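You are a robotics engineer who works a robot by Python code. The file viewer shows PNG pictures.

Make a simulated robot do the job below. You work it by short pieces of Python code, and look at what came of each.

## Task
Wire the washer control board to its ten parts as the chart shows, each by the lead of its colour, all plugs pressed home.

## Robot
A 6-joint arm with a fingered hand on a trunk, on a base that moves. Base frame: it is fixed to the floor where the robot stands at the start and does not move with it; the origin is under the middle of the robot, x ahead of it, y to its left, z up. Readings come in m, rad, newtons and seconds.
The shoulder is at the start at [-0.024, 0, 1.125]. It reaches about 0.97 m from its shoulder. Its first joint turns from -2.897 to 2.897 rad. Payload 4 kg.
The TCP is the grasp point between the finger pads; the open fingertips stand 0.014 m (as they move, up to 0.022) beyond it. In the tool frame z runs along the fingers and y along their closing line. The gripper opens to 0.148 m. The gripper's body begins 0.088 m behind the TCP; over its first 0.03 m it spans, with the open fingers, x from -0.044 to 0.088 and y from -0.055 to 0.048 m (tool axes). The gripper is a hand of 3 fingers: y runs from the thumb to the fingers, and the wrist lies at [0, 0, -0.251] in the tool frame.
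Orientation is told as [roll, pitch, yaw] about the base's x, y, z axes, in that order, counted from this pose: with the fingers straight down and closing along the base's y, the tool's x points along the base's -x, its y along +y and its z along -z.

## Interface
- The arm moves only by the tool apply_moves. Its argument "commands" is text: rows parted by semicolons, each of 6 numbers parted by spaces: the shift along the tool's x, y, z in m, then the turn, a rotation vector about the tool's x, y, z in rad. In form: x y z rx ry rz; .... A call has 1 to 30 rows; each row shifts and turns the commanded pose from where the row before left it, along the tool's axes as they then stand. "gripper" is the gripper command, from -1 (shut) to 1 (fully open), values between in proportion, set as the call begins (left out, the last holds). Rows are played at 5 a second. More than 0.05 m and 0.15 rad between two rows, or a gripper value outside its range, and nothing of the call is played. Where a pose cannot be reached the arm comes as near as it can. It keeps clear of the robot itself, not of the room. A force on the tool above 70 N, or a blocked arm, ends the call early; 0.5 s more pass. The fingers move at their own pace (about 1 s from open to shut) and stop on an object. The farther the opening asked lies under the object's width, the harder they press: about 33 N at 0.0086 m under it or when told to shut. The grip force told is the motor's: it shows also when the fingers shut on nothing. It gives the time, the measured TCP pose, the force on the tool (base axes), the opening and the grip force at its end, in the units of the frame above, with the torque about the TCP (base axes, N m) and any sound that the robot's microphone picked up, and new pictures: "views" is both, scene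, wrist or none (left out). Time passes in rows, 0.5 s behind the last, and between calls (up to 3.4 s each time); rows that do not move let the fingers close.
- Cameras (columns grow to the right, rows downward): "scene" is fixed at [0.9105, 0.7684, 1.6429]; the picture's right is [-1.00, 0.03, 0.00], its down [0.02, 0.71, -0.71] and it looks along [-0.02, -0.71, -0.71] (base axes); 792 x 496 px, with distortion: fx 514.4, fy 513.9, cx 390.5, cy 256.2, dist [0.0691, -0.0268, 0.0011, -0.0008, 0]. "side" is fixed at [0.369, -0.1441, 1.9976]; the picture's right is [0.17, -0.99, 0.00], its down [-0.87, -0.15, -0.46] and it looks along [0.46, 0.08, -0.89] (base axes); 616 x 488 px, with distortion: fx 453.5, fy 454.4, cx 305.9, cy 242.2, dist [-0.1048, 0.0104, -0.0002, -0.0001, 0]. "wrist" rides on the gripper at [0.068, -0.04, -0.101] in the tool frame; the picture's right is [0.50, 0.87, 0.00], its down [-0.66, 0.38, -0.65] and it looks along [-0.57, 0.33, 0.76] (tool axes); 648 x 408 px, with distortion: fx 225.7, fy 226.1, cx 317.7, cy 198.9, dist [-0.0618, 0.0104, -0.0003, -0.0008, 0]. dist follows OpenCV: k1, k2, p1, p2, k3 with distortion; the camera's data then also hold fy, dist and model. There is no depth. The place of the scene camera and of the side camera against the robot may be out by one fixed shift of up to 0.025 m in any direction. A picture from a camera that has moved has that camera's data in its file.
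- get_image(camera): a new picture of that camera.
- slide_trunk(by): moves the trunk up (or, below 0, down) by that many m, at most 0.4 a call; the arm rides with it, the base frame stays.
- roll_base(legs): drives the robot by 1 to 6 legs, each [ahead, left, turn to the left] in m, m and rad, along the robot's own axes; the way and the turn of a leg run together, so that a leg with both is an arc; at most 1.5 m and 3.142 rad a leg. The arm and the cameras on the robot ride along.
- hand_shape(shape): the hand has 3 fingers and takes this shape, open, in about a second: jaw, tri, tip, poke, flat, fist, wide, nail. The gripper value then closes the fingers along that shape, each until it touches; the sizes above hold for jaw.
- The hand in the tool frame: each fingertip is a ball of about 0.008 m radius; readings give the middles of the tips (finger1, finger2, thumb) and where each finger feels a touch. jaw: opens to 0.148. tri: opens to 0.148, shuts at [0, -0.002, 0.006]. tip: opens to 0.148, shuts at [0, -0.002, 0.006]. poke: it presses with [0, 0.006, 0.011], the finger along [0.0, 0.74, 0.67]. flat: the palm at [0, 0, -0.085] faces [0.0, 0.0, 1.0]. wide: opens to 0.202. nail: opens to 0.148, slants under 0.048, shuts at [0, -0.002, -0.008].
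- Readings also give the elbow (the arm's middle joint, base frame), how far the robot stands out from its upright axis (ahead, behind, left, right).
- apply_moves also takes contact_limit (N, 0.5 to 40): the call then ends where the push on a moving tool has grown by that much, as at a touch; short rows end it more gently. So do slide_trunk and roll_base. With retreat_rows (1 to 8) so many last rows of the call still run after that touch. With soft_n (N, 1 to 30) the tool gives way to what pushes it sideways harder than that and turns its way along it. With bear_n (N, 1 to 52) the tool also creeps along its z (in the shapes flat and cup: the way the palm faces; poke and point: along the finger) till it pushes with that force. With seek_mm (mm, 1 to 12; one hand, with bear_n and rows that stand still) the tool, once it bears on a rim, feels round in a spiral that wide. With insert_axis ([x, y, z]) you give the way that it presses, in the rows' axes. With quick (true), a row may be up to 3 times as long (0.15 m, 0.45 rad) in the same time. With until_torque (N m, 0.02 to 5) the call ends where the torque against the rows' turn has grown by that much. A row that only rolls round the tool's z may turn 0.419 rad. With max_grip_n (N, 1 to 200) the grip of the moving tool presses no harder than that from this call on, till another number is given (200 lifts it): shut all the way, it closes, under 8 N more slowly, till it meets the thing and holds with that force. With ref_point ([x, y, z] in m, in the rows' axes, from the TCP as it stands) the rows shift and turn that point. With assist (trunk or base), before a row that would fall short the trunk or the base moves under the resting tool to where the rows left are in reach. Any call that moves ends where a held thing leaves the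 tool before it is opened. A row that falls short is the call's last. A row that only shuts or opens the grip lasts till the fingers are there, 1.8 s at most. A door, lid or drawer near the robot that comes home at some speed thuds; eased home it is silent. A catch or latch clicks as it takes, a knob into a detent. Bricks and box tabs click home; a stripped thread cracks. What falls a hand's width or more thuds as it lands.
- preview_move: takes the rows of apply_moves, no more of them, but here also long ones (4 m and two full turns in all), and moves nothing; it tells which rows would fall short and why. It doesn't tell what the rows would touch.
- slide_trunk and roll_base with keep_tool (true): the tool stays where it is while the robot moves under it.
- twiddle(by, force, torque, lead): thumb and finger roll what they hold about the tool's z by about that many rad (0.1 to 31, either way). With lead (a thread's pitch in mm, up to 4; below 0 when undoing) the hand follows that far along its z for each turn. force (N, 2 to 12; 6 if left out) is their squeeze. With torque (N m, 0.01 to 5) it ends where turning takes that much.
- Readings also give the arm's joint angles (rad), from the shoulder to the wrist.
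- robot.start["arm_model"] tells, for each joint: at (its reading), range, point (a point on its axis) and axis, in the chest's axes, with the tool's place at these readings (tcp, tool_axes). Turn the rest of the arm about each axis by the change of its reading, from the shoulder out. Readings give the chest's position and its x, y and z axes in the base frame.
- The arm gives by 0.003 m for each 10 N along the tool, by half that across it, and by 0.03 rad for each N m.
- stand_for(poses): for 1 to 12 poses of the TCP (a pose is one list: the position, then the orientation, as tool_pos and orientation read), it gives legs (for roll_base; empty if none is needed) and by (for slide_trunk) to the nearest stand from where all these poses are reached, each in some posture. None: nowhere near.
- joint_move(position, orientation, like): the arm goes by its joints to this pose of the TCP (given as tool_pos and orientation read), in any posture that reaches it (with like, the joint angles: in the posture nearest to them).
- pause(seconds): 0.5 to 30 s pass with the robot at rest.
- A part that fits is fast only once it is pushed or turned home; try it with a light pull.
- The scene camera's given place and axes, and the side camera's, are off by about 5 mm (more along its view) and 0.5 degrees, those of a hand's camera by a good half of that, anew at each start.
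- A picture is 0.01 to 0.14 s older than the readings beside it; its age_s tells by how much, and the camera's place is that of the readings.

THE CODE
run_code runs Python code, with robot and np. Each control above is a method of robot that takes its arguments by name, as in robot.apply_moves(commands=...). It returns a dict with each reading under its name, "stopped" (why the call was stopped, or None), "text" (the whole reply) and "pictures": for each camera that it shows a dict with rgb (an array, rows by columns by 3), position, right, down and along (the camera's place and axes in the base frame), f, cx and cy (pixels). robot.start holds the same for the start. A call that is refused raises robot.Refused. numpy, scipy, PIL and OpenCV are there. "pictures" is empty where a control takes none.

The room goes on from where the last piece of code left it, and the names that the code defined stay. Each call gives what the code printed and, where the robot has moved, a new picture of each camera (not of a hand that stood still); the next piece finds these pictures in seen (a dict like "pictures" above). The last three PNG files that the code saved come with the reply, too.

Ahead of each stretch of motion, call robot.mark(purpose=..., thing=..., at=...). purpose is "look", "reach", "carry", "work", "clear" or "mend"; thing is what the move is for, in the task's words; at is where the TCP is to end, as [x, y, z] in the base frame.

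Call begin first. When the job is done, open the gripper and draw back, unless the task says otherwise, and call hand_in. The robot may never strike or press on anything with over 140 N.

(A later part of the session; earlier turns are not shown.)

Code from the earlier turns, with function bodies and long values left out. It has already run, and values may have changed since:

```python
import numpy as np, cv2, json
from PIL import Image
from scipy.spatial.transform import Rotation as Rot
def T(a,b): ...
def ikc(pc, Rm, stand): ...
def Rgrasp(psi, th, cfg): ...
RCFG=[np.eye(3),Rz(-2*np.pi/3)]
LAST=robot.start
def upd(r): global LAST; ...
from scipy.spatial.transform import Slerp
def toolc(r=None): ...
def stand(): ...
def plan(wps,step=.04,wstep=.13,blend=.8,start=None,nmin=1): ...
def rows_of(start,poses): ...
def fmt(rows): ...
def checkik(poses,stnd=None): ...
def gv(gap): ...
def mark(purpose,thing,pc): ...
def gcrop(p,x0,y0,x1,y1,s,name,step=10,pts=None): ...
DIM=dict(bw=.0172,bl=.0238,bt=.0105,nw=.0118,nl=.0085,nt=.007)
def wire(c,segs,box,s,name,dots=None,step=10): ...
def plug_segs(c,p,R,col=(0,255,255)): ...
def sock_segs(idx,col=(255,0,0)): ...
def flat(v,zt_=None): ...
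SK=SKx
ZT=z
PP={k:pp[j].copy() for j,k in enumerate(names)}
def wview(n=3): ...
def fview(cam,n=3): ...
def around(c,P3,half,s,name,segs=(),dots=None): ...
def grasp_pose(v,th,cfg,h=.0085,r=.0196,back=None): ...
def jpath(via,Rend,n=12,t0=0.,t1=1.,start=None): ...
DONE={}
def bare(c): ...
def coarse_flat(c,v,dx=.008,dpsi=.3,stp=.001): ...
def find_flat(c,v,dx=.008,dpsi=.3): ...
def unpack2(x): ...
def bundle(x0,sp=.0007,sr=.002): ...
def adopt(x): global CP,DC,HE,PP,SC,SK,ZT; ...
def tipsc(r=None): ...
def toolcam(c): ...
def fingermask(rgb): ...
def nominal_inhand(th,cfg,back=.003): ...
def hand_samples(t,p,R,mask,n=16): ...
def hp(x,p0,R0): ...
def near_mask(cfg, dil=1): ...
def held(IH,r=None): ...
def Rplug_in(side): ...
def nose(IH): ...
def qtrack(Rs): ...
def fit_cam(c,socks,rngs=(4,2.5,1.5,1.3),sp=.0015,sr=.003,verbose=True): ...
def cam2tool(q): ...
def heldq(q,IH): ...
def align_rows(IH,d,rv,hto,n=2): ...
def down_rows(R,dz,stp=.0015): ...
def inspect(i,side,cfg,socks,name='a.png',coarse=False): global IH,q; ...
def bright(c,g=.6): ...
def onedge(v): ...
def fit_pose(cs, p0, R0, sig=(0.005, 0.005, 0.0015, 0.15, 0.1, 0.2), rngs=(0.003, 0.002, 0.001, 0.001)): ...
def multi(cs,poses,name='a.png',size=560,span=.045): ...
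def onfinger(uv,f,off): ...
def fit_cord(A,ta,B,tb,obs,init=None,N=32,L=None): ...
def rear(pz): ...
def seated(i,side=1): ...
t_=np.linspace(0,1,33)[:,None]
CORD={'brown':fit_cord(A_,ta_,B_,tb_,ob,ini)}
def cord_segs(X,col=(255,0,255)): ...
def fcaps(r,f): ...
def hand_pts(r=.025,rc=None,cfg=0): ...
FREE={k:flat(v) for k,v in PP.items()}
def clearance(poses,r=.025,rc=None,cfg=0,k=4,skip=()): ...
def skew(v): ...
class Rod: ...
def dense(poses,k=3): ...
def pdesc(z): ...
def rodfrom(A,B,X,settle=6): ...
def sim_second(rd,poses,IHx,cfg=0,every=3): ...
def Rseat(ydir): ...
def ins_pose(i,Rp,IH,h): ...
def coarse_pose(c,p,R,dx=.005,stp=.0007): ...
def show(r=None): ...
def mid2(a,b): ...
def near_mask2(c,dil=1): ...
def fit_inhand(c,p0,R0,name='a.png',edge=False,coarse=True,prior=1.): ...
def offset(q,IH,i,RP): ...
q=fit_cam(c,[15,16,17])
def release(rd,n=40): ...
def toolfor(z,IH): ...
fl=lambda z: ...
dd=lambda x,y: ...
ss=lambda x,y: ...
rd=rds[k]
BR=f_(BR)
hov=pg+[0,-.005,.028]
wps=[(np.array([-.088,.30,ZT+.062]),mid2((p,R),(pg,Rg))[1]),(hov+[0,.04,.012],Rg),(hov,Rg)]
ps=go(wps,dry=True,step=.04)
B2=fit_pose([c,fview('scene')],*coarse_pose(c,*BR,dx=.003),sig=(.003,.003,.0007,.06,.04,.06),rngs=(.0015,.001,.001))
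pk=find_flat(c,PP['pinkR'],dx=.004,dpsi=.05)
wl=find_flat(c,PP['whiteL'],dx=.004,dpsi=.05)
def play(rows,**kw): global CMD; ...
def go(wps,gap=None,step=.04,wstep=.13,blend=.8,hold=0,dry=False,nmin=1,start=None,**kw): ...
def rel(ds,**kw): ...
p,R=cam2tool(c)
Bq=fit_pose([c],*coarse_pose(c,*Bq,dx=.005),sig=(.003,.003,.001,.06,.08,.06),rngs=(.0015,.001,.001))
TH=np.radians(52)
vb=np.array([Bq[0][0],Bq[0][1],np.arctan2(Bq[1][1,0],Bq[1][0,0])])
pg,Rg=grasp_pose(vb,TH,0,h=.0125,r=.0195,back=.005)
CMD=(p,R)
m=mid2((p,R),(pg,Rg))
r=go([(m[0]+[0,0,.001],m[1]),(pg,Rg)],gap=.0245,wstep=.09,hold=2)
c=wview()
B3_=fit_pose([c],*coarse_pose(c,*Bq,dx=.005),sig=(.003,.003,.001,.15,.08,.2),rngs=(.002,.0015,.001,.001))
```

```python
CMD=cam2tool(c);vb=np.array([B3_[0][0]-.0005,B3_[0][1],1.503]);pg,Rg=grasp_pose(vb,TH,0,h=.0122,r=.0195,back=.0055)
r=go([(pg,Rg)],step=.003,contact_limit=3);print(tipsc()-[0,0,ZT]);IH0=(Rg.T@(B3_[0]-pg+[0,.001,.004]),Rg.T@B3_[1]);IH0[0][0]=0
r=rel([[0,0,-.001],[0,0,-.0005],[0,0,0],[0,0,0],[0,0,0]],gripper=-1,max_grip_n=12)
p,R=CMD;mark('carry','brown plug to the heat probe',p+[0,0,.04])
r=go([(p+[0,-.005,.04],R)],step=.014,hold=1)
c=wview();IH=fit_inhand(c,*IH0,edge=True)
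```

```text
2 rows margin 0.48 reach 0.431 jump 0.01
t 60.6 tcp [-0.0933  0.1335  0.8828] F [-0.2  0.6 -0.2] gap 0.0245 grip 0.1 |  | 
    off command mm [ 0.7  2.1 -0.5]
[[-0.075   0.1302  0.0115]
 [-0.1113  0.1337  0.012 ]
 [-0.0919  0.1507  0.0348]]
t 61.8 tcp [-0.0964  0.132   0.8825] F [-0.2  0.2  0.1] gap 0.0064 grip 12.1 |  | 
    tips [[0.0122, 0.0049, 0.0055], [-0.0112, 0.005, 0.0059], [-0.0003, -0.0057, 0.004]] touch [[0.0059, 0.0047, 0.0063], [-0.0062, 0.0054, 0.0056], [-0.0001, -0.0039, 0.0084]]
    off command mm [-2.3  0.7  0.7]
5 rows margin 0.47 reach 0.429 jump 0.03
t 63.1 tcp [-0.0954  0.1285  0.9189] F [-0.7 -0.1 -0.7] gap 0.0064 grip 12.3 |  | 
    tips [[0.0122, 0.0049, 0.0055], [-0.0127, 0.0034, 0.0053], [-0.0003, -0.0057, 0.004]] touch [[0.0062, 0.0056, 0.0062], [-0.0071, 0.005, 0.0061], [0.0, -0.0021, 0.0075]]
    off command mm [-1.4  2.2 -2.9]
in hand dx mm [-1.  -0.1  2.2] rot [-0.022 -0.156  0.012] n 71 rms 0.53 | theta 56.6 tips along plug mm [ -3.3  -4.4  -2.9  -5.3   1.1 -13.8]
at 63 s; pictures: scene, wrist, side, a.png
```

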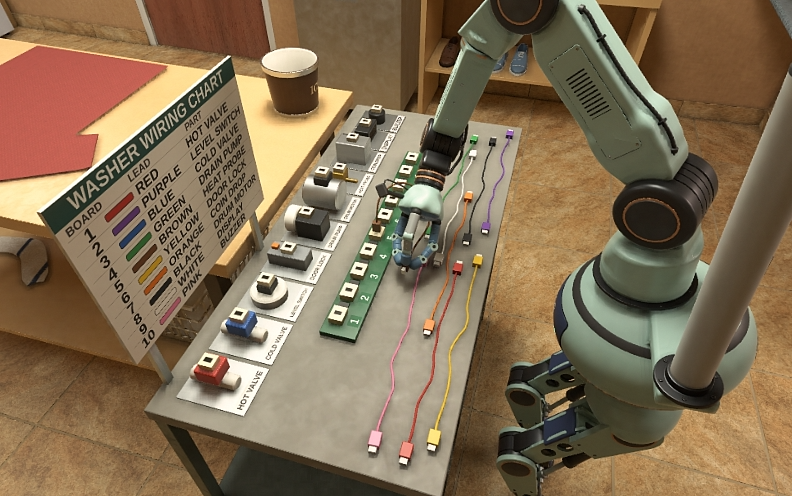

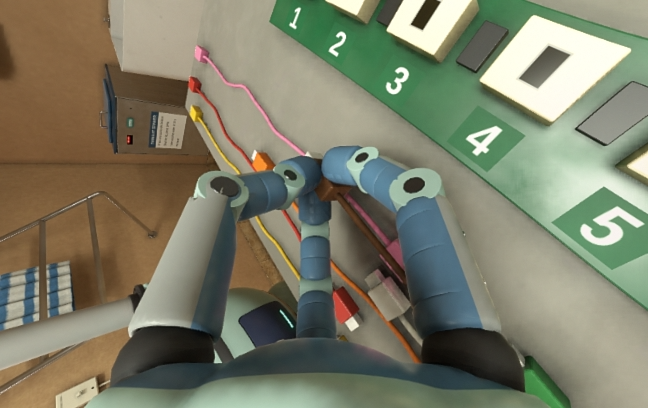

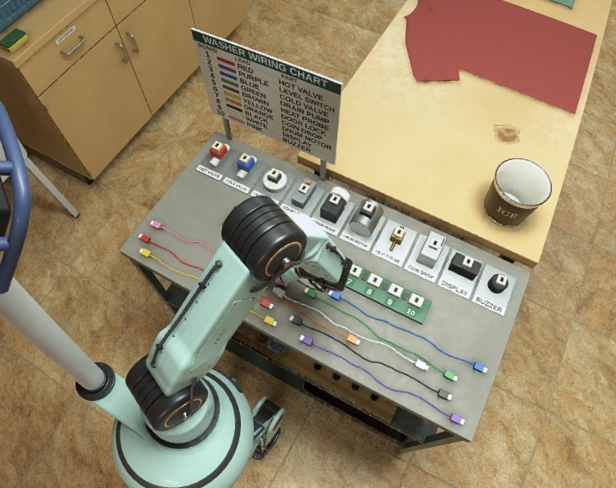

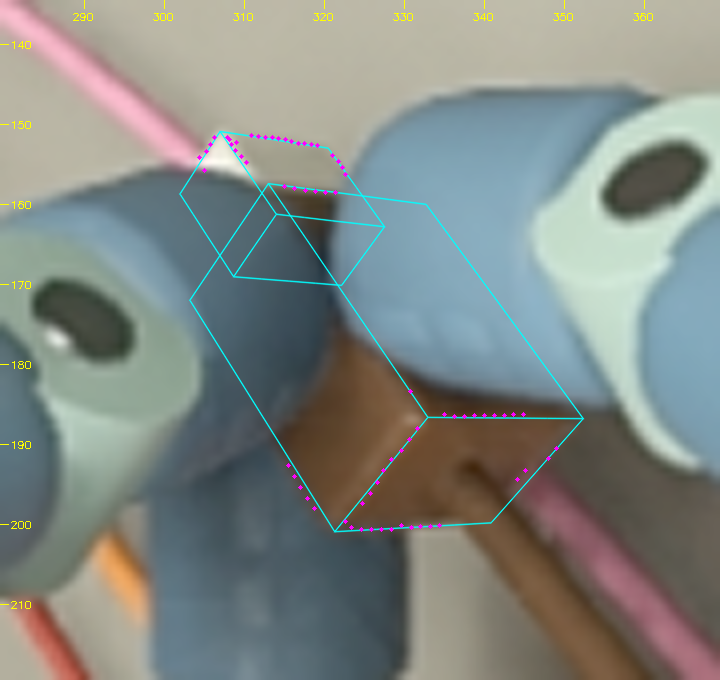

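```python
FREE.pop('brownR');CORD.pop('brown');RP=Rseat(1)
Bn=heldq(c,IH)
for z in dense([BR,B3_,Bn],8): rd.step(B=z)
print('twist now %.2f'%rd.twist())
pe,Re=ins_pose(16,RP,IH,.013);p,R=CMD
Rm=Rgrasp(2.7,np.radians(5),0)
wps=[(np.array([-.115,.06,ZT+.115]),mid2((p,R),(p,Rm))[1]),(np.array([-.08,-.06,ZT+.155]),Rm),(np.array([.0,-.14,ZT+.155]),mid2((p,Rm),(p,Re))[1]),(np.array([.10,-.155,ZT+.135]),Re),(pe+[0,0,.022],Re),(pe,Re)]
ps=go(wps,dry=True,step=.035,wstep=.12);print(clearance(ps,r=.013,rc=.005),clearance([ins_pose(16,RP,IH,-DIM['nl'])],r=.013,rc=.005))
r2=sim_second(rd,[CMD]+ps,IH);print((r2.curve()-[0,0,ZT])[::4])
print([np.round(ikc(*z,stand())[0][0][4:],2) for z in ps[::3]])
```

```text
twist now -0.73
22 rows margin 0.48 reach 0.557 jump 0.28
[((22.0, 21, 24), 'sock16'), ((30.0, 21, 24), 'part16'), ((34.0, 21, 4), 'part15'), ((44.4, 21, 8), 'sock15')] [((-0.3, 0, 24), 'sock16'), ((7.7, 0, 24), 'part16'), ((23.4, 0, 6), 'part15'), ((36.6, 0, 8), 'sock15')]
hand-cord mm [30 29 28 28 28 29 32 33 31 28 23 16 11  7  7] twist 1.39
[[ 0.      0.03    0.0483]
 [ 0.0087  0.0227  0.1107]
 [ 0.035  -0.0031  0.1622]
 [ 0.0729 -0.0449  0.1906]
 [ 0.1127 -0.0938  0.1877]
 [ 0.1428 -0.1346  0.1506]
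 [ 0.1533 -0.15    0.0905]]
[array([1.02, 1.09, 0.36]), array([0.73, 1.07, 0.35]), array([0.48, 1.06, 0.3 ]), array([0.24, 1.03, 0.18]), array([ 0.07,  0.92, -0.01]), array([ 0.26,  0.67, -0.44]), array([ 0.77,  0.43, -1.12]), array([ 0.89,  0.37, -1.22])]
at 63 s; pictures: none, as the robot has not moved
```

```python
mark('carry','brown plug to the heat probe',pe)
r=go(wps,step=.035,wstep=.12,hold=3)
def over(i,RP,socks,edge=False,coarse=False,name='a.png'):
    global IH,q,c
    c=wview();IH=fit_inhand(c,*IH,edge=edge,coarse=coarse,name=None);q=fit_cam(c,socks);d,rv=offset(q,IH,i,RP);q2=dict(q);q2['rgb']=bright(q,.75)
    wire(q2,sock_segs(socks)+plug_segs(q,*heldq(q,IH)),(235,85,395,215),6,name,dots=q['dots']);return d,rv
d,rv=over(16,RP,[15,16,17],edge=True)
```

```text
25 rows margin 0.48 reach 0.557 jump 0.28
t 68.6 tcp [ 0.1405 -0.1496  0.943 ] F [ 0.2 -0.2 -0.2] gap 0.0054 grip 11.6 |  | 
    tips [[0.0109, 0.0033, 0.0061], [-0.0127, 0.0034, 0.0053], [-0.0006, -0.0049, 0.0028]] touch [[0.0049, 0.0044, 0.0061], [-0.0077, 0.004, 0.0052], [-0.0007, 0.0008, 0.0051]]
    off command mm [-1.6  0.4 -1.2]
in hand dx mm [-1.5  0.8 -1.2] rot [ 0.    -0.015 -0.021] n 67 rms 0.73 | theta 57.4 tips along plug mm [ -0.8  -4.1  -1.2  -4.1   1.  -12.6]
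cam fit mm [ 1.1421 -0.3772 -0.8171] rot [-0.0018 -0.0001 -0.0047] n 112 rms 0.70
nose - slot mm [-0.6  1.3 13.2] plug rot [-0.026 -0.019 -0.008]
at 69 s; pictures: scene, wrist, side, a.png
```

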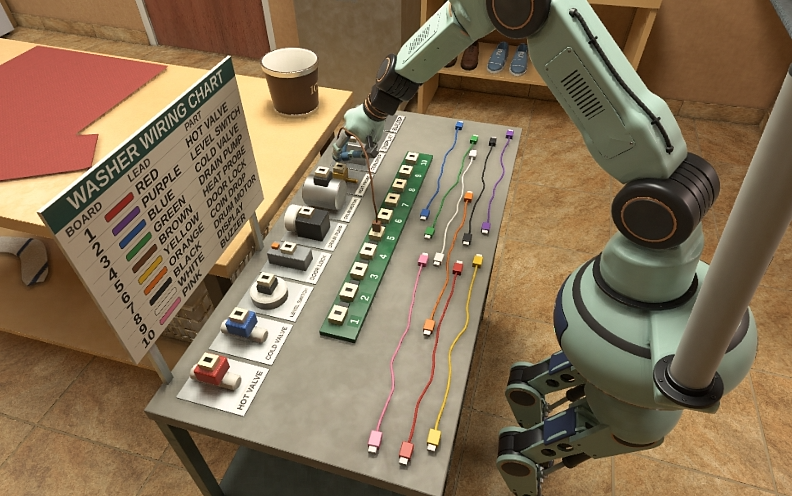

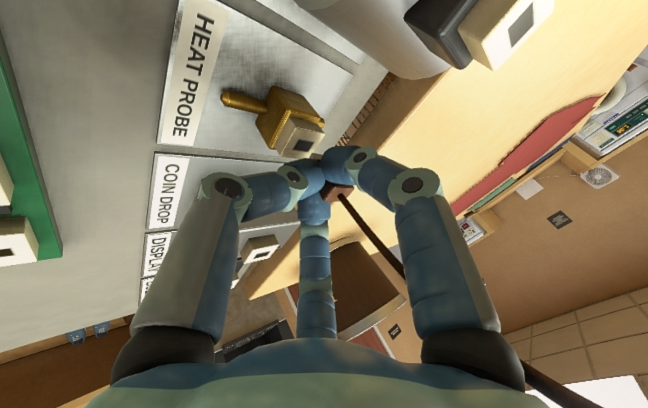

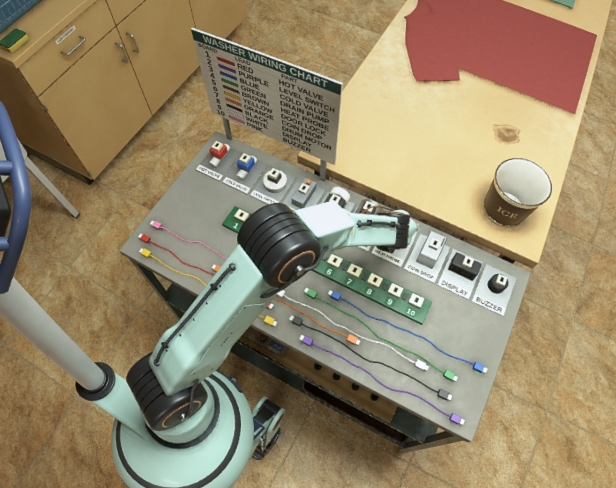

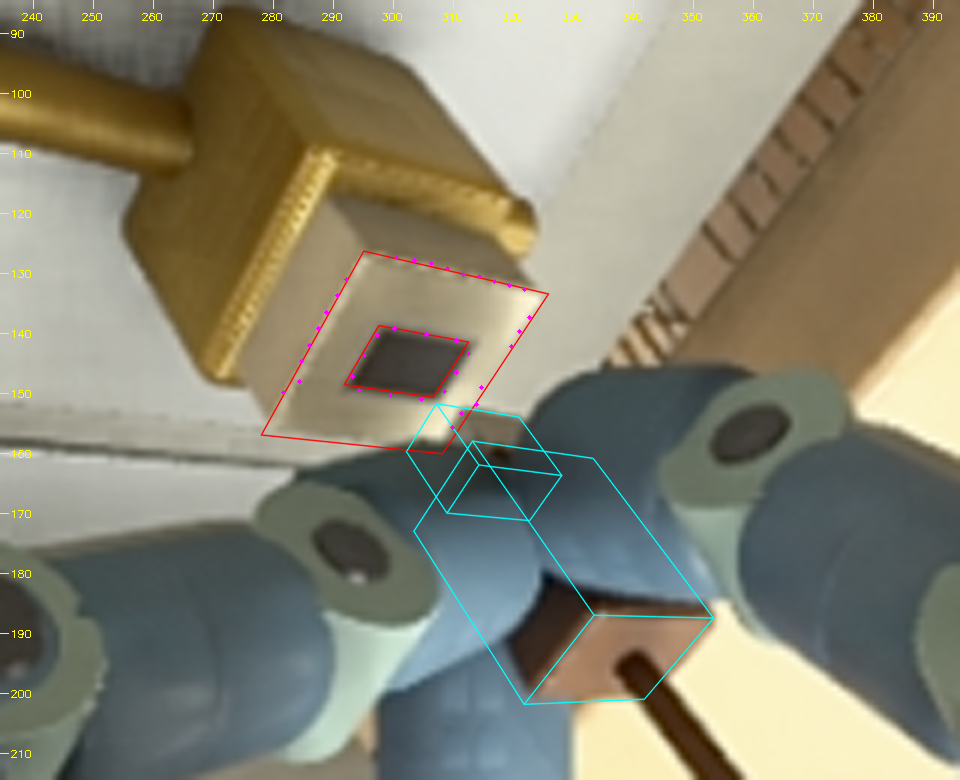

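```python
def anchor(IH,cfg=0):
    ax=RCFG[cfg].T@np.array([1.,0,0]);ix=(0,1) if cfg==0 else(1,2);tp=np.array(LAST['fingertips']);v=[(tp[ix[0]]+tp[ix[1]])/2]
    if LAST.get('touch') and all(LAST['touch'][k] is not None for k in ix): v.append((np.array(LAST['touch'][ix[0]])+LAST['touch'][ix[1]])/2)
    m=np.mean(v,0);rayd=IH[0]-toolcam(c)['position'];s=(m-IH[0])@ax/(rayd@ax);print('anchor shift mm %.1f'%((m-IH[0])@ax*1e3))
    return IH[0]+rayd*s*.7,IH[1]
IH=anchor(IH);d,rv=offset(q,IH,16,RP)
def feed(d,rv,limit=4,depth=.005,**kw):
    global CMD
    CMD=cam2tool(q);p,R=CMD;pv=p+R@nose(IH);ps=[];n=max(2,int(np.ceil((d[2]-.003)/.004)))
    for t in np.linspace(0,1,n+1)[1:]:
        u=min(1,t*1.4);Q=Rot.from_rotvec(-rv*u).as_matrix();ps.append((pv+np.array([-d[0]*u,-d[1]*u,(min(.003,d[2])-d[2])*t])+Q@(p-pv),Q@R))
    return play(rows_of(CMD,ps)+down_rows(ps[-1][1],min(.003,d[2])+depth,.0016),contact_limit=limit,**kw)
def peek(i,RP,socks,name='a.png'):
    global q,c
    c=wview();q=fit_cam(c,socks,verbose=False);d,rv=offset(q,IH,i,RP);q2=dict(q);q2['rgb']=bright(q,.6)
    Image.fromarray(np.hstack([gcrop(q2,290,130,360,210,7,None),wire(q2,sock_segs([i])+plug_segs(q,*heldq(q,IH)),(290,130,360,210),7,None)])).save(name);return d,rv
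mark('work','brown plug into the heat probe',toolc()[0]-[0,0,.022])
r=feed(d,rv);d,rv=peek(16,RP,[15,16,17])
```

```text
anchor shift mm -1.8
nose - slot mm [ 1.3  0.  12. ] plug rot [-0.026 -0.019 -0.008]
t 70.8 tcp [ 0.139  -0.1489  0.9299] F [-0.4 -0.9  1.8] gap 0.0055 grip 11.8 | stopped in row 8: the force on the tool changed by as much as was aske | 
    tips [[0.0109, 0.0034, 0.0065], [-0.0122, 0.0032, 0.0065], [0.0, -0.0039, 0.0038]] touch [[0.0061, 0.0034, 0.0062], [-0.007, 0.0034, 0.0063], [0.0006, 0.0011, 0.0053]]
    off command mm [0. 0. 0.]
nose - slot mm [-2.7 -0.3 -1.5] plug rot [0.004 0.003 0.006]
at 71 s; pictures: scene, wrist, side, a.png
```

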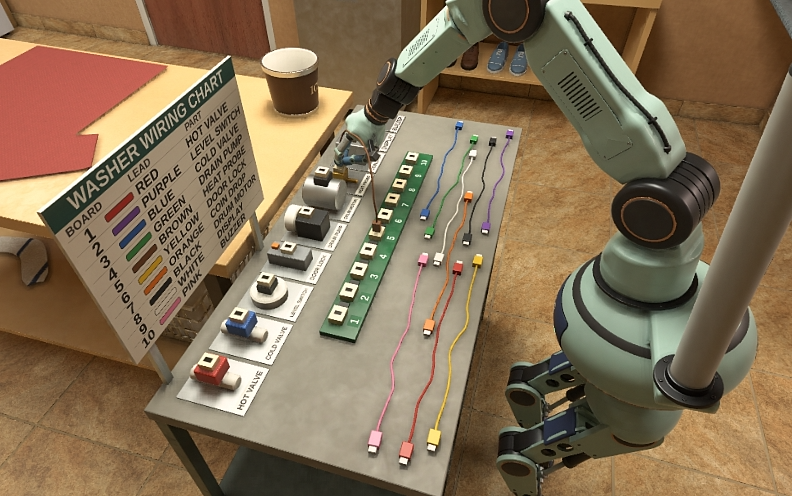

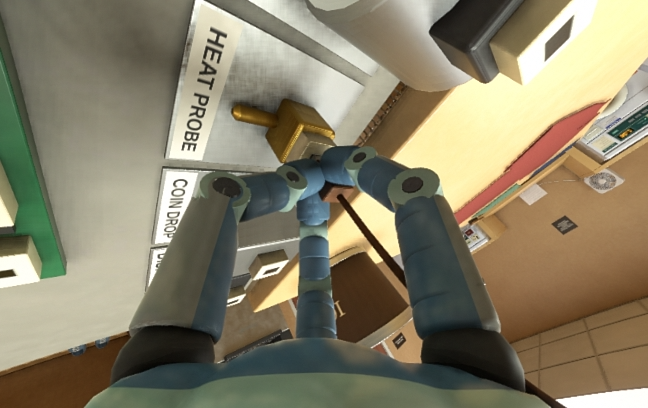

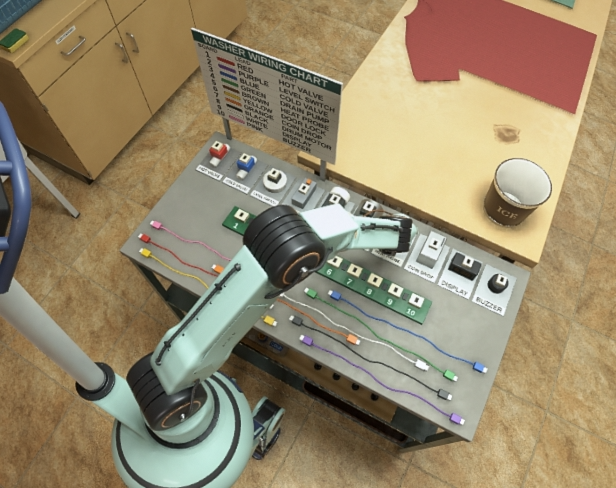

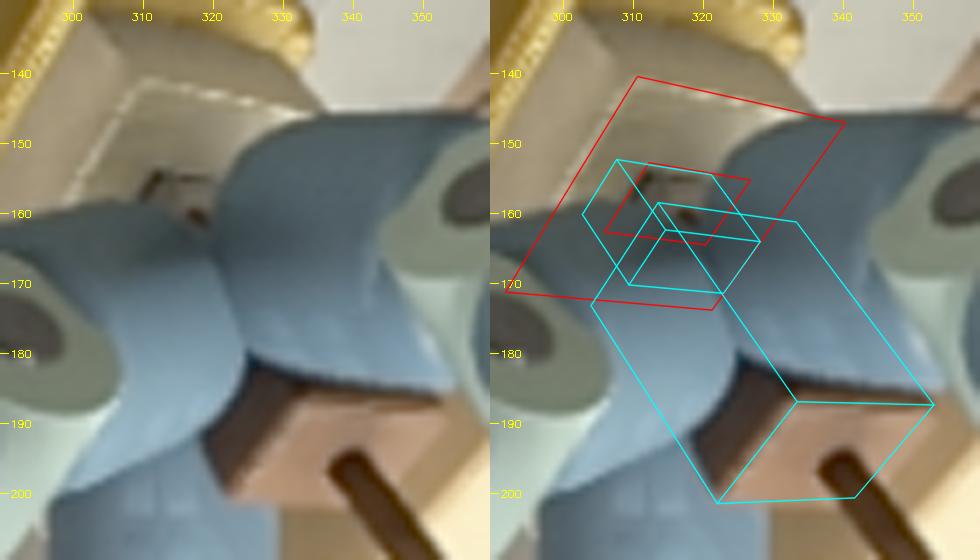

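```python
def press(side=(0,0),dz=.0135,limit=15,grip=22):
    n=10;ds=[[side[0]/3*(k<3),side[1]/3*(k<3),-dz/n] for k in range(n)]
    return rel(ds,contact_limit=limit,max_grip_n=grip,gripper=-1)
def pull(target=3.5):
    F=LAST.get('mean force',LAST['wrist_force'])[2];dz=(F+target)/1900.;n=int(np.ceil(dz/.002))
    return rel([[0,0,dz/n]]*n+[[0,0,0]]*2,contact_limit=float(F+target+3.5))
r=press((.0015,0));d,rv=peek(16,RP,[15,16,17])
```

```text
t 73.2 tcp [ 0.1396 -0.151   0.9267] F [-2.2 -1.3  2.3] gap 0.0057 grip 22.0 | stopped in row 10: the force on the tool changed by as much as was ask | 
    tips [[0.0107, 0.0035, 0.0058], [-0.0111, 0.0017, 0.0046], [0.0002, -0.0017, 0.0017]] touch [[0.0057, 0.0037, 0.005], [-0.0065, 0.0012, 0.0045], [0.0005, 0.0024, 0.0037]]
    off command mm [0. 0. 0.]
nose - slot mm [-2.7 -0.2 -4.9] plug rot [0.003 0.006 0.006]
at 73 s; pictures: scene, wrist, side, a.png
```

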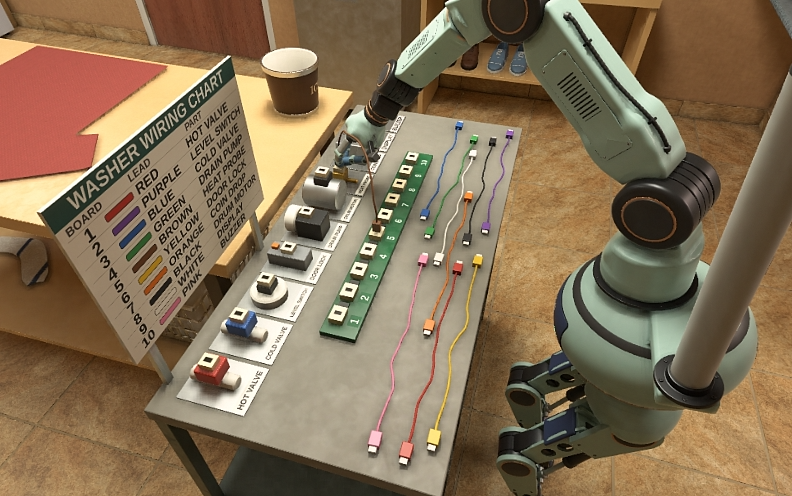

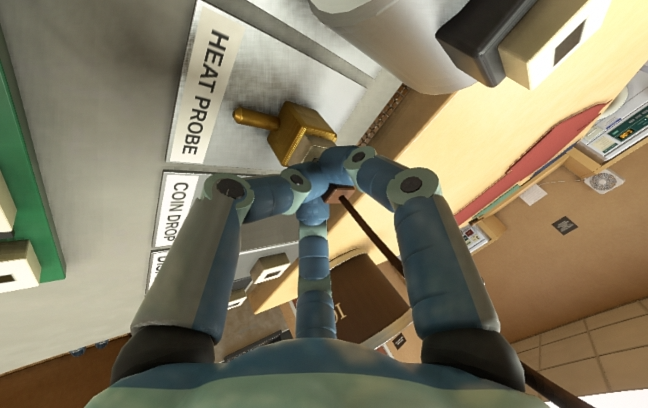

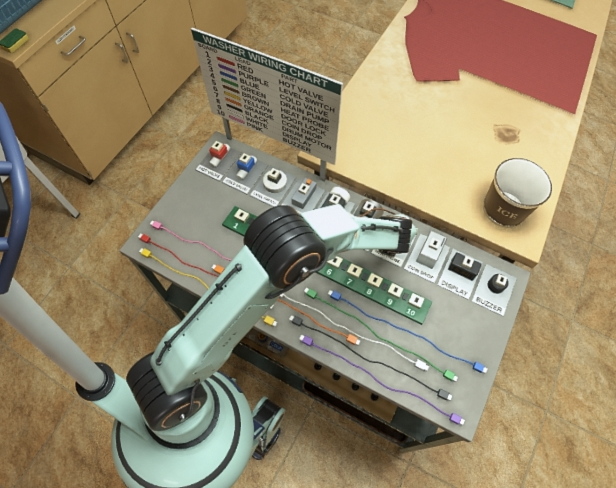

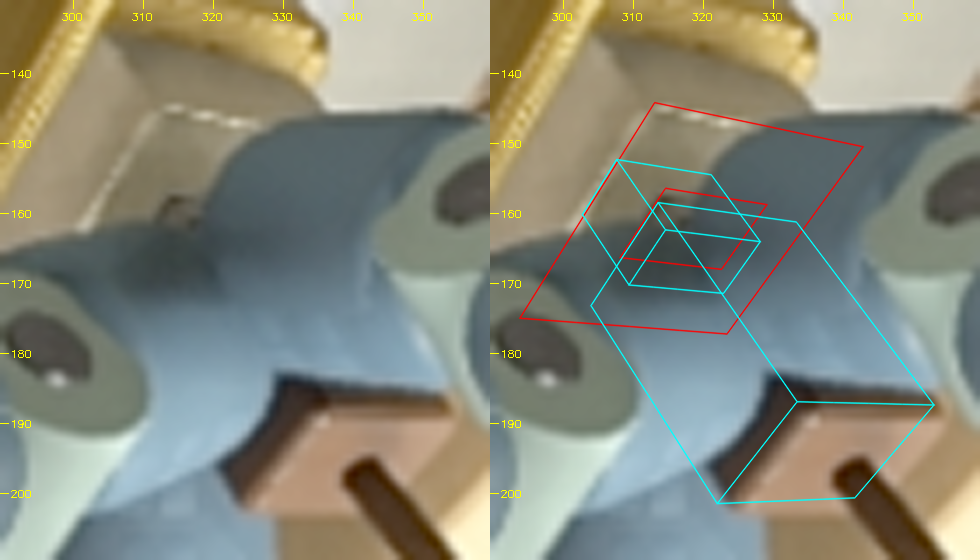

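```python
p,R=cam2tool(q);print(np.round((np.array(LAST['fingertips'])@R.T+p-SK[16])*1e3,1),np.round((np.array(LAST['touch'])@R.T+p-SK[16])*1e3,1))
r=press((0,0),dz=.016,limit=24,grip=24);d,rv=peek(16,RP,[15,16,17])
p,R=cam2tool(q);print(np.round((np.array(LAST['fingertips'])@R.T+p-SK[16])*1e3,1))
```

```text
[[ -8.7  10.9  18.6]
 [-10.4 -11.   18.3]
 [-15.    0.2  19.1]] [[ -8.8   5.9  19.3]
 [-11.   -6.4  18.2]
 [-10.5   0.6  19.6]]
t 75.8 tcp [ 0.138  -0.1493  0.9192] F [-5.6  0.2 20.4] gap 0.0058 grip 23.8 |  | snap
    tips [[0.0114, 0.0019, 0.005], [-0.0111, 0.0017, 0.0046], [0.0, 0.0006, 0.0001]] touch [[0.009, 0.0008, 0.0087], [-0.0094, 0.0008, 0.0089], [-0.0014, 0.0029, 0.005]]
    heard: snap
    off command mm [-1.6  1.7  8.5]
nose - slot mm [ -2.2  -0.3 -12.1] plug rot [-0.002 -0.01  -0.001]
[[-10.2  11.6  11. ]
 [-10.2 -10.9  11. ]
 [-13.8   0.1  14.3]]
at 76 s; pictures: scene, wrist, side, a.png
```

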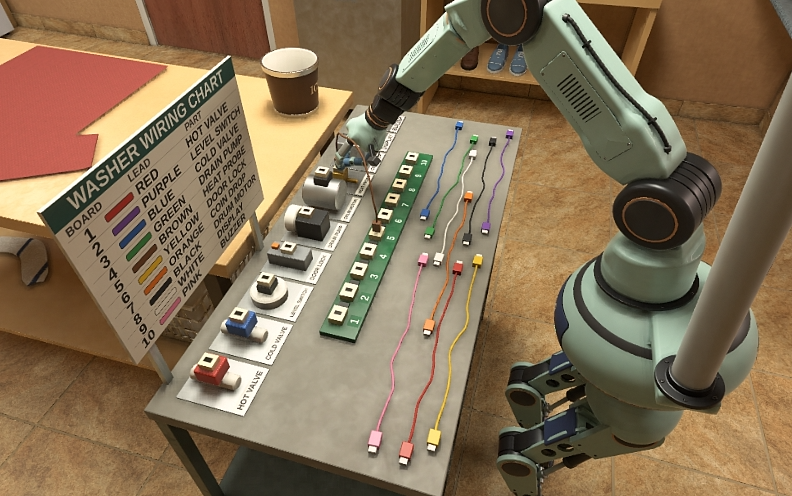

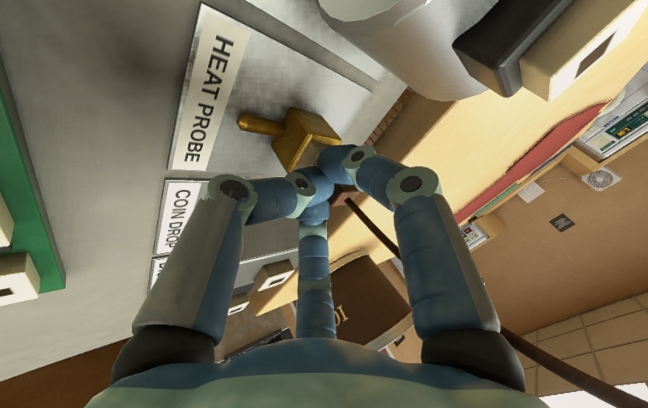

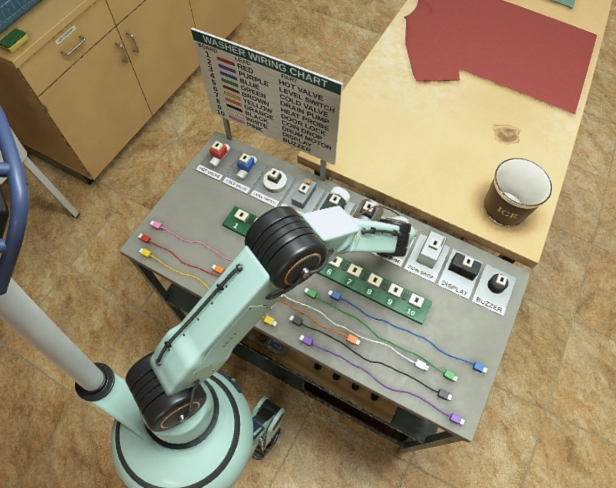

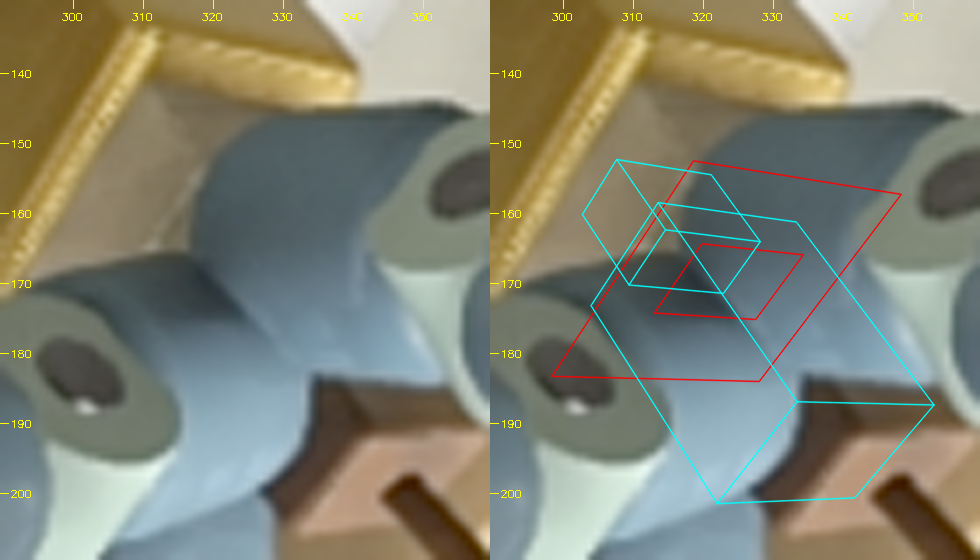

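```python
r=pull(3.5)
def letgo(i,col,away,gap=.028,k=1.):
    DONE[i]=col;a=np.array([away[0],away[1],0.]);ds=[[0,0,.001],a*.001+[0,0,.007],a*.007*k+[0,0,.016],a*.012*k+[0,0,.016]]
    mark('clear',col+' plug',CMD[0]+np.sum(ds,0));return rel(ds,gripper=gv(gap))
if r['mean force'][2]<-2 and not r['stopped']:
    r=letgo(16,'brown',(-1,0),k=1.5)
    c=wview();sc=fview('scene');dc=fview('side');multi([sc,dc,c],[seated(16)],size=400,span=.03)
```

```text
t 78.1 tcp [ 0.1404 -0.151   0.9215] F [-2.2 -0.6 -1.6] gap 0.0059 grip 24.7 |  | 
    tips [[0.0102, -0.0018, 0.0042], [-0.0098, -0.001, 0.0044], [0.0, 0.0006, 0.0001]] touch [[0.0053, 0.0004, 0.0089], [-0.0058, 0.0011, 0.0087], None]
    off command mm [ 0.8 -0.1 -1.8]
at 78 s; pictures: scene, wrist, side
```

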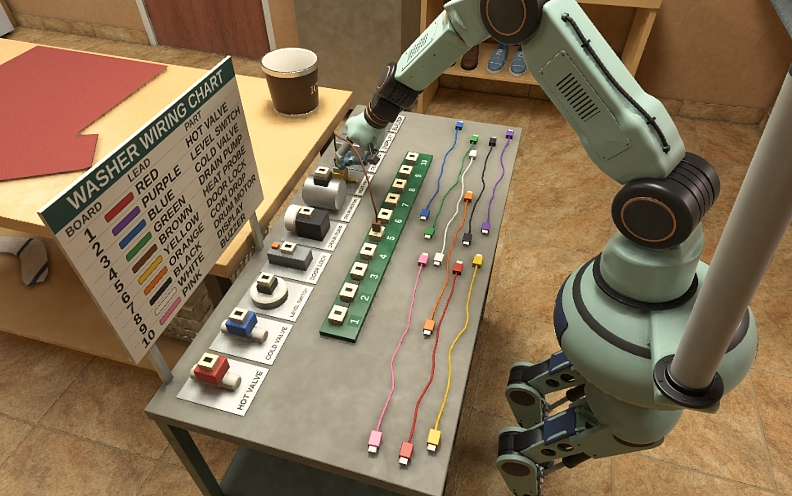

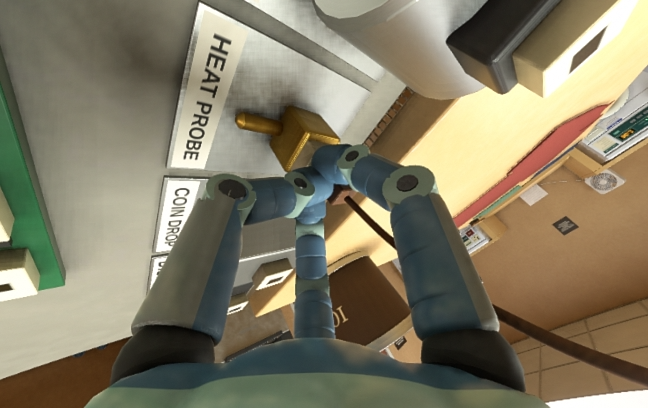

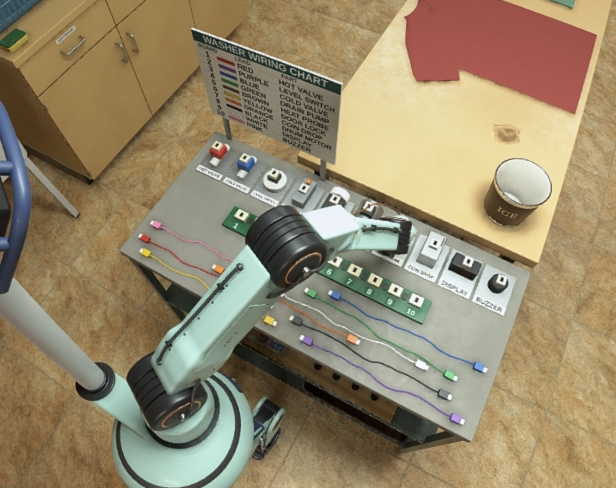

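```python
r=letgo(16,'brown',(-1,-.25),k=2.5)
c=wview();sc=fview('scene');dc=fview('side');q=fit_cam(c,[15,16,17]);multi([sc,dc,q],[seated(16)],size=400,span=.03)
for z in dense([(ps[-1][0]+ps[-1][1]@IH[0],ps[-1][1]@IH[1]),(seated(16)[0],RP)],6): r2.step(B=z)
RODS={'brown':r2};CORD['brown']=r2.curve();wire(sc,cord_segs(CORD['brown']),(300,100,440,250),4,'b.png');
```

```text
t 80.0 tcp [ 0.0899 -0.163   0.9644] F [-0.6 -1.8  0.8] gap 0.0288 grip 0.1 |  | 
    off command mm [-1.2  0.1  1.1]
cam fit mm [ 1.6398 -1.3836 -2.4276] rot [-0.0004 -0.0025  0.0019] n 98 rms 0.79
at 80 s; pictures: scene, wrist, side, a.png, b.png
```

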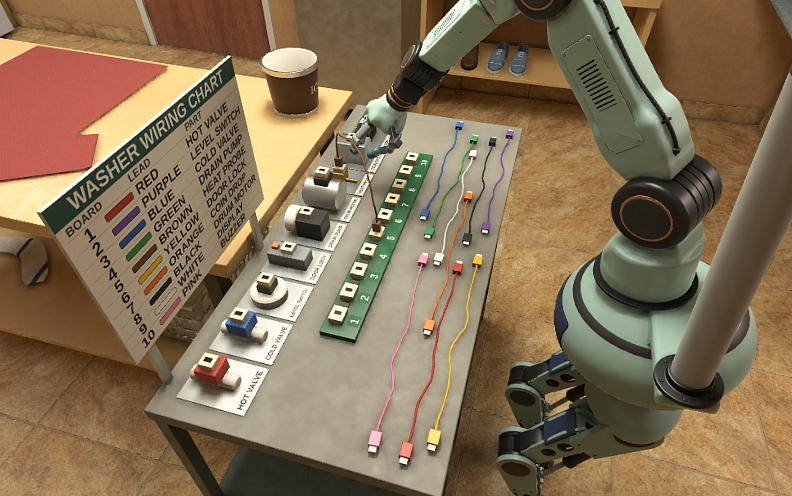

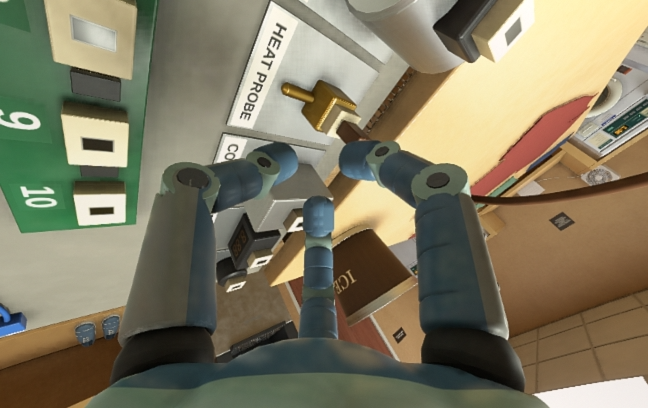

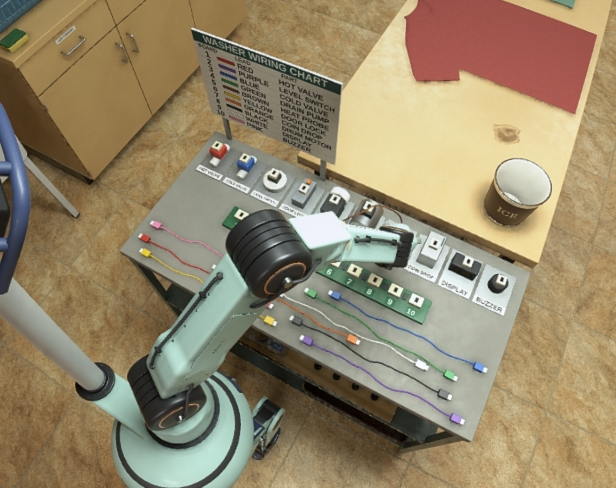

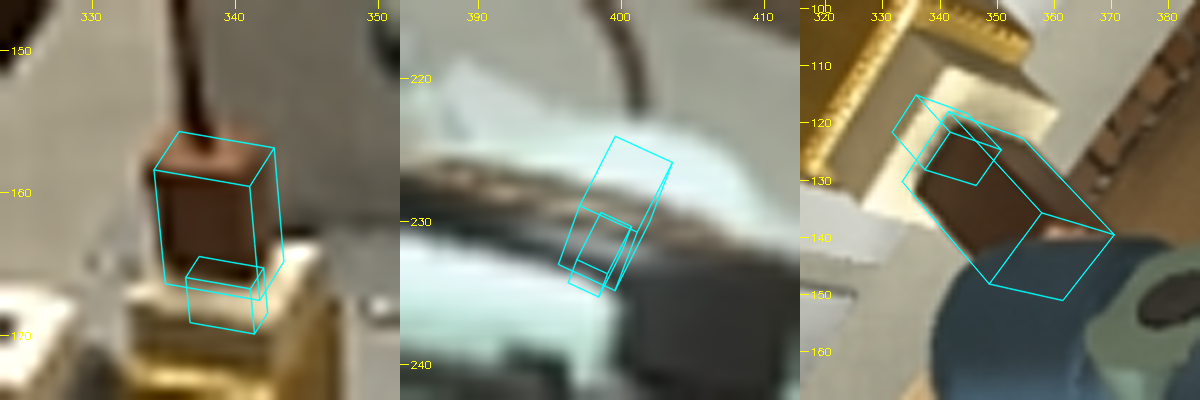

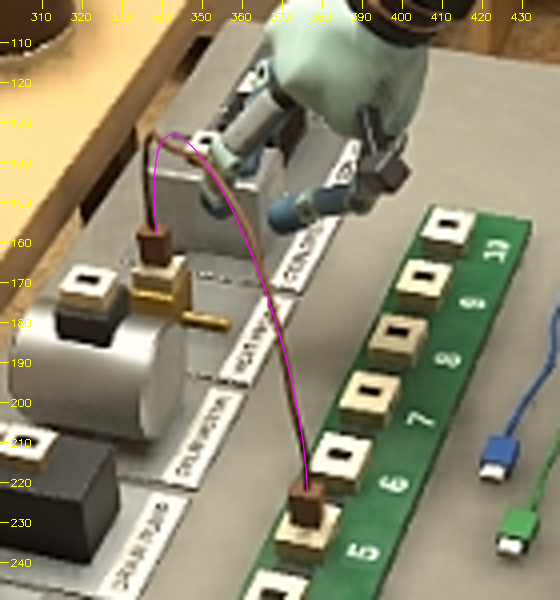

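```python
LEADS={'red':(0,10),'purple':(1,12),'blue':(2,11),'green':(3,14),'brown':(4,16),'yellow':(5,13),'orange':(6,17),'black':(7,15),'white':(8,18),'pink':(9,19)}
def arch(i,j):
    A,B=seated(i),seated(j);a,b=rear(A)[0],rear(B)[0];best=None
    ini=(1-t_)**3*a+3*(1-t_)**2*t_*(a+[0,0,.17])+3*(1-t_)*t_*t_*(b+[0,0,.17])+t_**3*b
    for f_ in(lambda z:z,fl):
        r_=Rod(A,f_(B),ini,Lg=.11,mp=.2)
        if best is None or abs(r_.tw0)<abs(best[0].tw0): best=(r_,f_(B))
    for _ in range(12): best[0].step(B=best[1])
    return best[0].curve()
ARCH={k:arch(*v) for k,v in LEADS.items()}
TH=np.radians(53);IHn={cf:nominal_inhand(TH,cf,back=.004) for cf in(0,1)}
IHn={cf:(v[0]+v[1]@[0,0,-.0015],v[1]) for cf,v in IHn.items()}
D_,C_,F_=dict(DONE),dict(CORD),dict(FREE);FREE.clear()
for k in['green','blue','yellow','orange','black','white','pink','purple','red']:
    print(k,'top',np.round(ARCH[k][ARCH[k][:,2].argmax()]-[0,0,ZT],2))
    for i in LEADS[k]:
        for side in(1,-1):
            if i<10 and (i-side) in DONE: continue
            print('   ',i,'left ' if side>0 else 'right',' || '.join(' '.join('%s %.0f'%(n,v[0]) for v,n in clearance([ins_pose(i,Rplug_in(side),IHn[cf],h) for h in(-.009,.015)],r=.0155,rc=.001,cfg=cf,k=3,skip=('sock%d'%i,'part%d'%i,'board')) if v[0]<12) for cf in(0,1)))
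        DONE[i]=k
    CORD[k]=ARCH[k]
DONE.clear();DONE.update(D_);CORD.clear();CORD.update(C_);FREE.update(F_)
```

```text
green top [0.07 0.07 0.22]
    3 left  sock2 8 || sock2 8
    14 left  chart -18 postR 6 || chart 9
    14 right part15 -4 sock15 -4 cord brown -0 || part15 -4 sock15 -4
blue top [0.09 0.26 0.19]
    2 left  sock1 8 || sock1 8
    11 left  chart -18 postL -16 || chart 9
    11 right chart 9 || chart -18
yellow top [0.08 0.06 0.18]
    5 right sock6 8 || sock6 8
    13 left  chart -18 || chart 9
    13 right cord green -27 plug14 1 part14 5 || cord green -27 plug14 1 part14 5
orange top [ 0.09 -0.17  0.2 ]
    6 right sock7 8 || sock7 8
    17 left  cord brown 4 || cord brown 4
    17 right  || 
black top [ 0.07 -0.09  0.23]
    7 right sock8 8 || sock8 8
    15 left  cord green -2 chart 9 || cord yellow -14 cord green -6 chart 9
    15 right cord orange -16 cord brown 0 || cord brown 0
white top [ 0.07 -0.29  0.2 ]
    8 right sock9 8 || sock9 8
    18 left  cord orange -13 plug17 1 part17 10 || cord orange -13 plug17 1 part17 10
    18 right  || 
pink top [ 0.09 -0.37  0.18]
    9 right  || 
    19 left  cord white -13 plug18 2 part18 8 || cord white -13 plug18 2 part18 8
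    19 right  || 
purple top [0.07 0.23 0.21]
    1 left  sock0 8 || sock0 8
    12 left  chart -18 cord blue -16 plug11 4 || cord blue -16 plug11 4 chart 9
    12 right cord yellow -5 chart 9 || chart -18 postR -17 cord yellow -5
red top [0.09 0.37 0.19]
    0 left   || 
    10 left   || 
    10 right cord blue -6 chart 9 plug11 10 || chart -18 cord blue -6 plug11 10
at 80 s; pictures: none, as the robot has not moved
```

```python
def carry_wps(start,pe,Re,vias,fr):
    sl=Slerp([0,1],Rot.from_matrix([start[1],Re]))
    return [(np.array([v[0],v[1],ZT+v[2]]),sl(f).as_matrix()) for v,f in zip(vias,fr)]+[(pe+[0,0,.018],Re),(pe,Re)]
def sim_first(col,end,poses,IHx,final,cfg=0,Lg=.11,mp=.2):
    other=col+('R' if end=='L' else 'L');rd=Rod(FREE[col+end],FREE[other],Lg=Lg,mp=mp);H,rad=hand_pts(.015,.002,cfg);mn=9;trail=[]
    zs=dense([FREE[col+end]]+[(p+R@IHx[0],R@IHx[1]) for p,R in poses]+[final],3)+[final]*10
    for z in zs:
        rd.step(A=z);trail.append(rd.B()[0]);R=z[1]@IHx[1].T;p=z[0]-R@IHx[0];mn=min(mn,(np.linalg.norm((H@R.T+p)[:,None]-rd.curve()[3:],axis=2)-rad[:,None]).min())
    Xr=rd.curve();print('  free plug',pdesc(rd.B()),'hand-cord %.0f'%(mn*1e3),'\n  cord',np.round(Xr[4:-2:4]-[0,0,ZT],3).tolist());return rd
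TH=np.radians(52);cfg=0;IHx=nominal_inhand(TH,cfg,back=.004)
pg,Rg=grasp_pose(PP['greenL'],TH,cfg,h=.0088,r=.0235,back=.006);print(clearance([(pg,Rg)],r=.0235,skip=('greenL',)))
pe,Re=ins_pose(3,Rplug_in(1),IHx,.012)
for vias,fr in[([(-.107,-.015,.05),(-.09,.07,.095),(-.035,.105,.09)],[0,.45,.9]),([(-.107,-.015,.05),(-.115,.10,.095),(-.06,.125,.09)],[0,.6,1]),([(-.107,-.015,.05),(-.13,.11,.085),(-.08,.14,.08)],[0,.7,1])]:
    ps=plan(carry_wps((pg,Rg),pe,Re,vias,fr),step=.03,wstep=.13,start=(pg,Rg))[1];print(len(ps),checkik(ps),clearance(ps,r=.0155,rc=.001,skip=('greenL',),k=2))
    rd=sim_first('green','L',ps,IHx,seated(3,1))
```

```text
[((-0.4, 0, 0), 'table'), ((1.0, 0, 5), 'blueL'), ((13.1, 0, 8), 'board'), ((33.2, 0, 17), 'blackL')]
15 margin 0.45 reach 0.527 jump 1.70 [((17.1, 0, 0), 'table'), ((17.4, 0, 5), 'blueL')]
  free plug p [-0.109 -0.239  0.006] nose [-0.37 -0.93 -0.  ] face [-0.01 -0.    1.  ] hand-cord 34 
  cord [[-0.008, 0.054, 0.095], [-0.024, -0.006, 0.091], [-0.04, -0.06, 0.061], [-0.059, -0.113, 0.03], [-0.081, -0.17, 0.011]]
17 margin 0.35 reach 0.527 jump 1.70 [((17.3, 0, 0), 'table'), ((17.6, 0, 5), 'blueL')]
  free plug p [-0.118 -0.228  0.006] nose [-0.48 -0.88 -0.  ] face [-0. -0.  1.] hand-cord 34 
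  cord [[-0.006, 0.056, 0.098], [-0.019, -0.005, 0.097], [-0.035, -0.058, 0.066], [-0.055, -0.108, 0.032], [-0.082, -0.162, 0.011]]
18 margin 0.30 reach 0.527 jump 1.70 [((17.1, 0, 0), 'table'), ((17.4, 0, 5), 'blueL')]
  free plug p [-0.123 -0.221  0.006] nose [-0.55 -0.83 -0.  ] face [ 0. -0.  1.] hand-cord 34 
  cord [[-0.004, 0.057, 0.099], [-0.015, -0.005, 0.099], [-0.029, -0.058, 0.067], [-0.051, -0.107, 0.033], [-0.081, -0.159, 0.011]]
at 80 s; pictures: none, as the robot has not moved
```

```python
def reach(name,v,th,cfg,vias,gap=.031,t0=.05,t1=.85,dry=False,skip=(),back=.006,up=.012,ax=.028,step=.035):
    pg,Rg=grasp_pose(v,th,cfg,h=.0088,r=.023,back=back);hov=pg-Rg[:,2]*ax+[0,0,up]
    wps=jpath([np.array([a,l,ZT+h]) for a,l,h in vias]+[hov+[0,0,.022],hov],Rg,t0=t0,t1=t1,start=CMD)
    ps=go(wps,dry=True,step=step,wstep=.14);print('way',clearance(ps,r=.023,cfg=cfg,k=3),'\ngrasp',clearance([(pg,Rg)],r=.023,cfg=cfg,skip=(name,'table')+skip,k=3))
    if dry: return
    mark('reach',name[:-1]+' lead, plug',hov);return go(wps,gap=gap,step=step,wstep=.14,hold=2)
def sight(name,v,dx=.005,dpsi=.1,half=60):
    global c
    c=wview();w=find_flat(c,v,dx=dx,dpsi=dpsi);around(c,flat(w)[0],half,6,'a.png',plug_segs(c,*flat(w)));return w
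reach('greenL',PP['greenL'],TH,0,[(.0,-.16,.115),(-.09,-.11,.10)],dry=True)
```

```text
18 rows margin 0.64 reach 0.521 jump 0.15
way [((20.8, 17, 0), 'blueL'), ((24.9, 17, 12), 'greenL'), ((28.9, 17, 0), 'table')] 
grasp [((0.9, 0, 5), 'blueL'), ((13.2, 0, 8), 'board'), ((33.4, 0, 18), 'blackL')]
at 80 s; pictures: none, as the robot has not moved
```

```python
r=reach('greenL',PP['greenL'],TH,0,[(.0,-.16,.115),(-.09,-.11,.10)]);v=sight('greenL',PP['greenL'])
```

```text
18 rows margin 0.64 reach 0.521 jump 0.15
way [((20.8, 17, 0), 'blueL'), ((24.9, 17, 12), 'greenL'), ((28.9, 17, 0), 'table')] 
grasp [((0.9, 0, 5), 'blueL'), ((13.2, 0, 8), 'board'), ((33.4, 0, 18), 'blackL')]
20 rows margin 0.64 reach 0.521 jump 0.15
t 84.0 tcp [-0.1062 -0.041   0.9103] F [ 0.1  0.  -0.1] gap 0.0316 grip 0.0 |  | 
    off command mm [ 2.9  1.5 -0.3]
flat [-0.1078 -0.0169  1.5109] moved [-0.0001  0.     -0.0028]
at 84 s; pictures: scene, wrist, side, a.png
```

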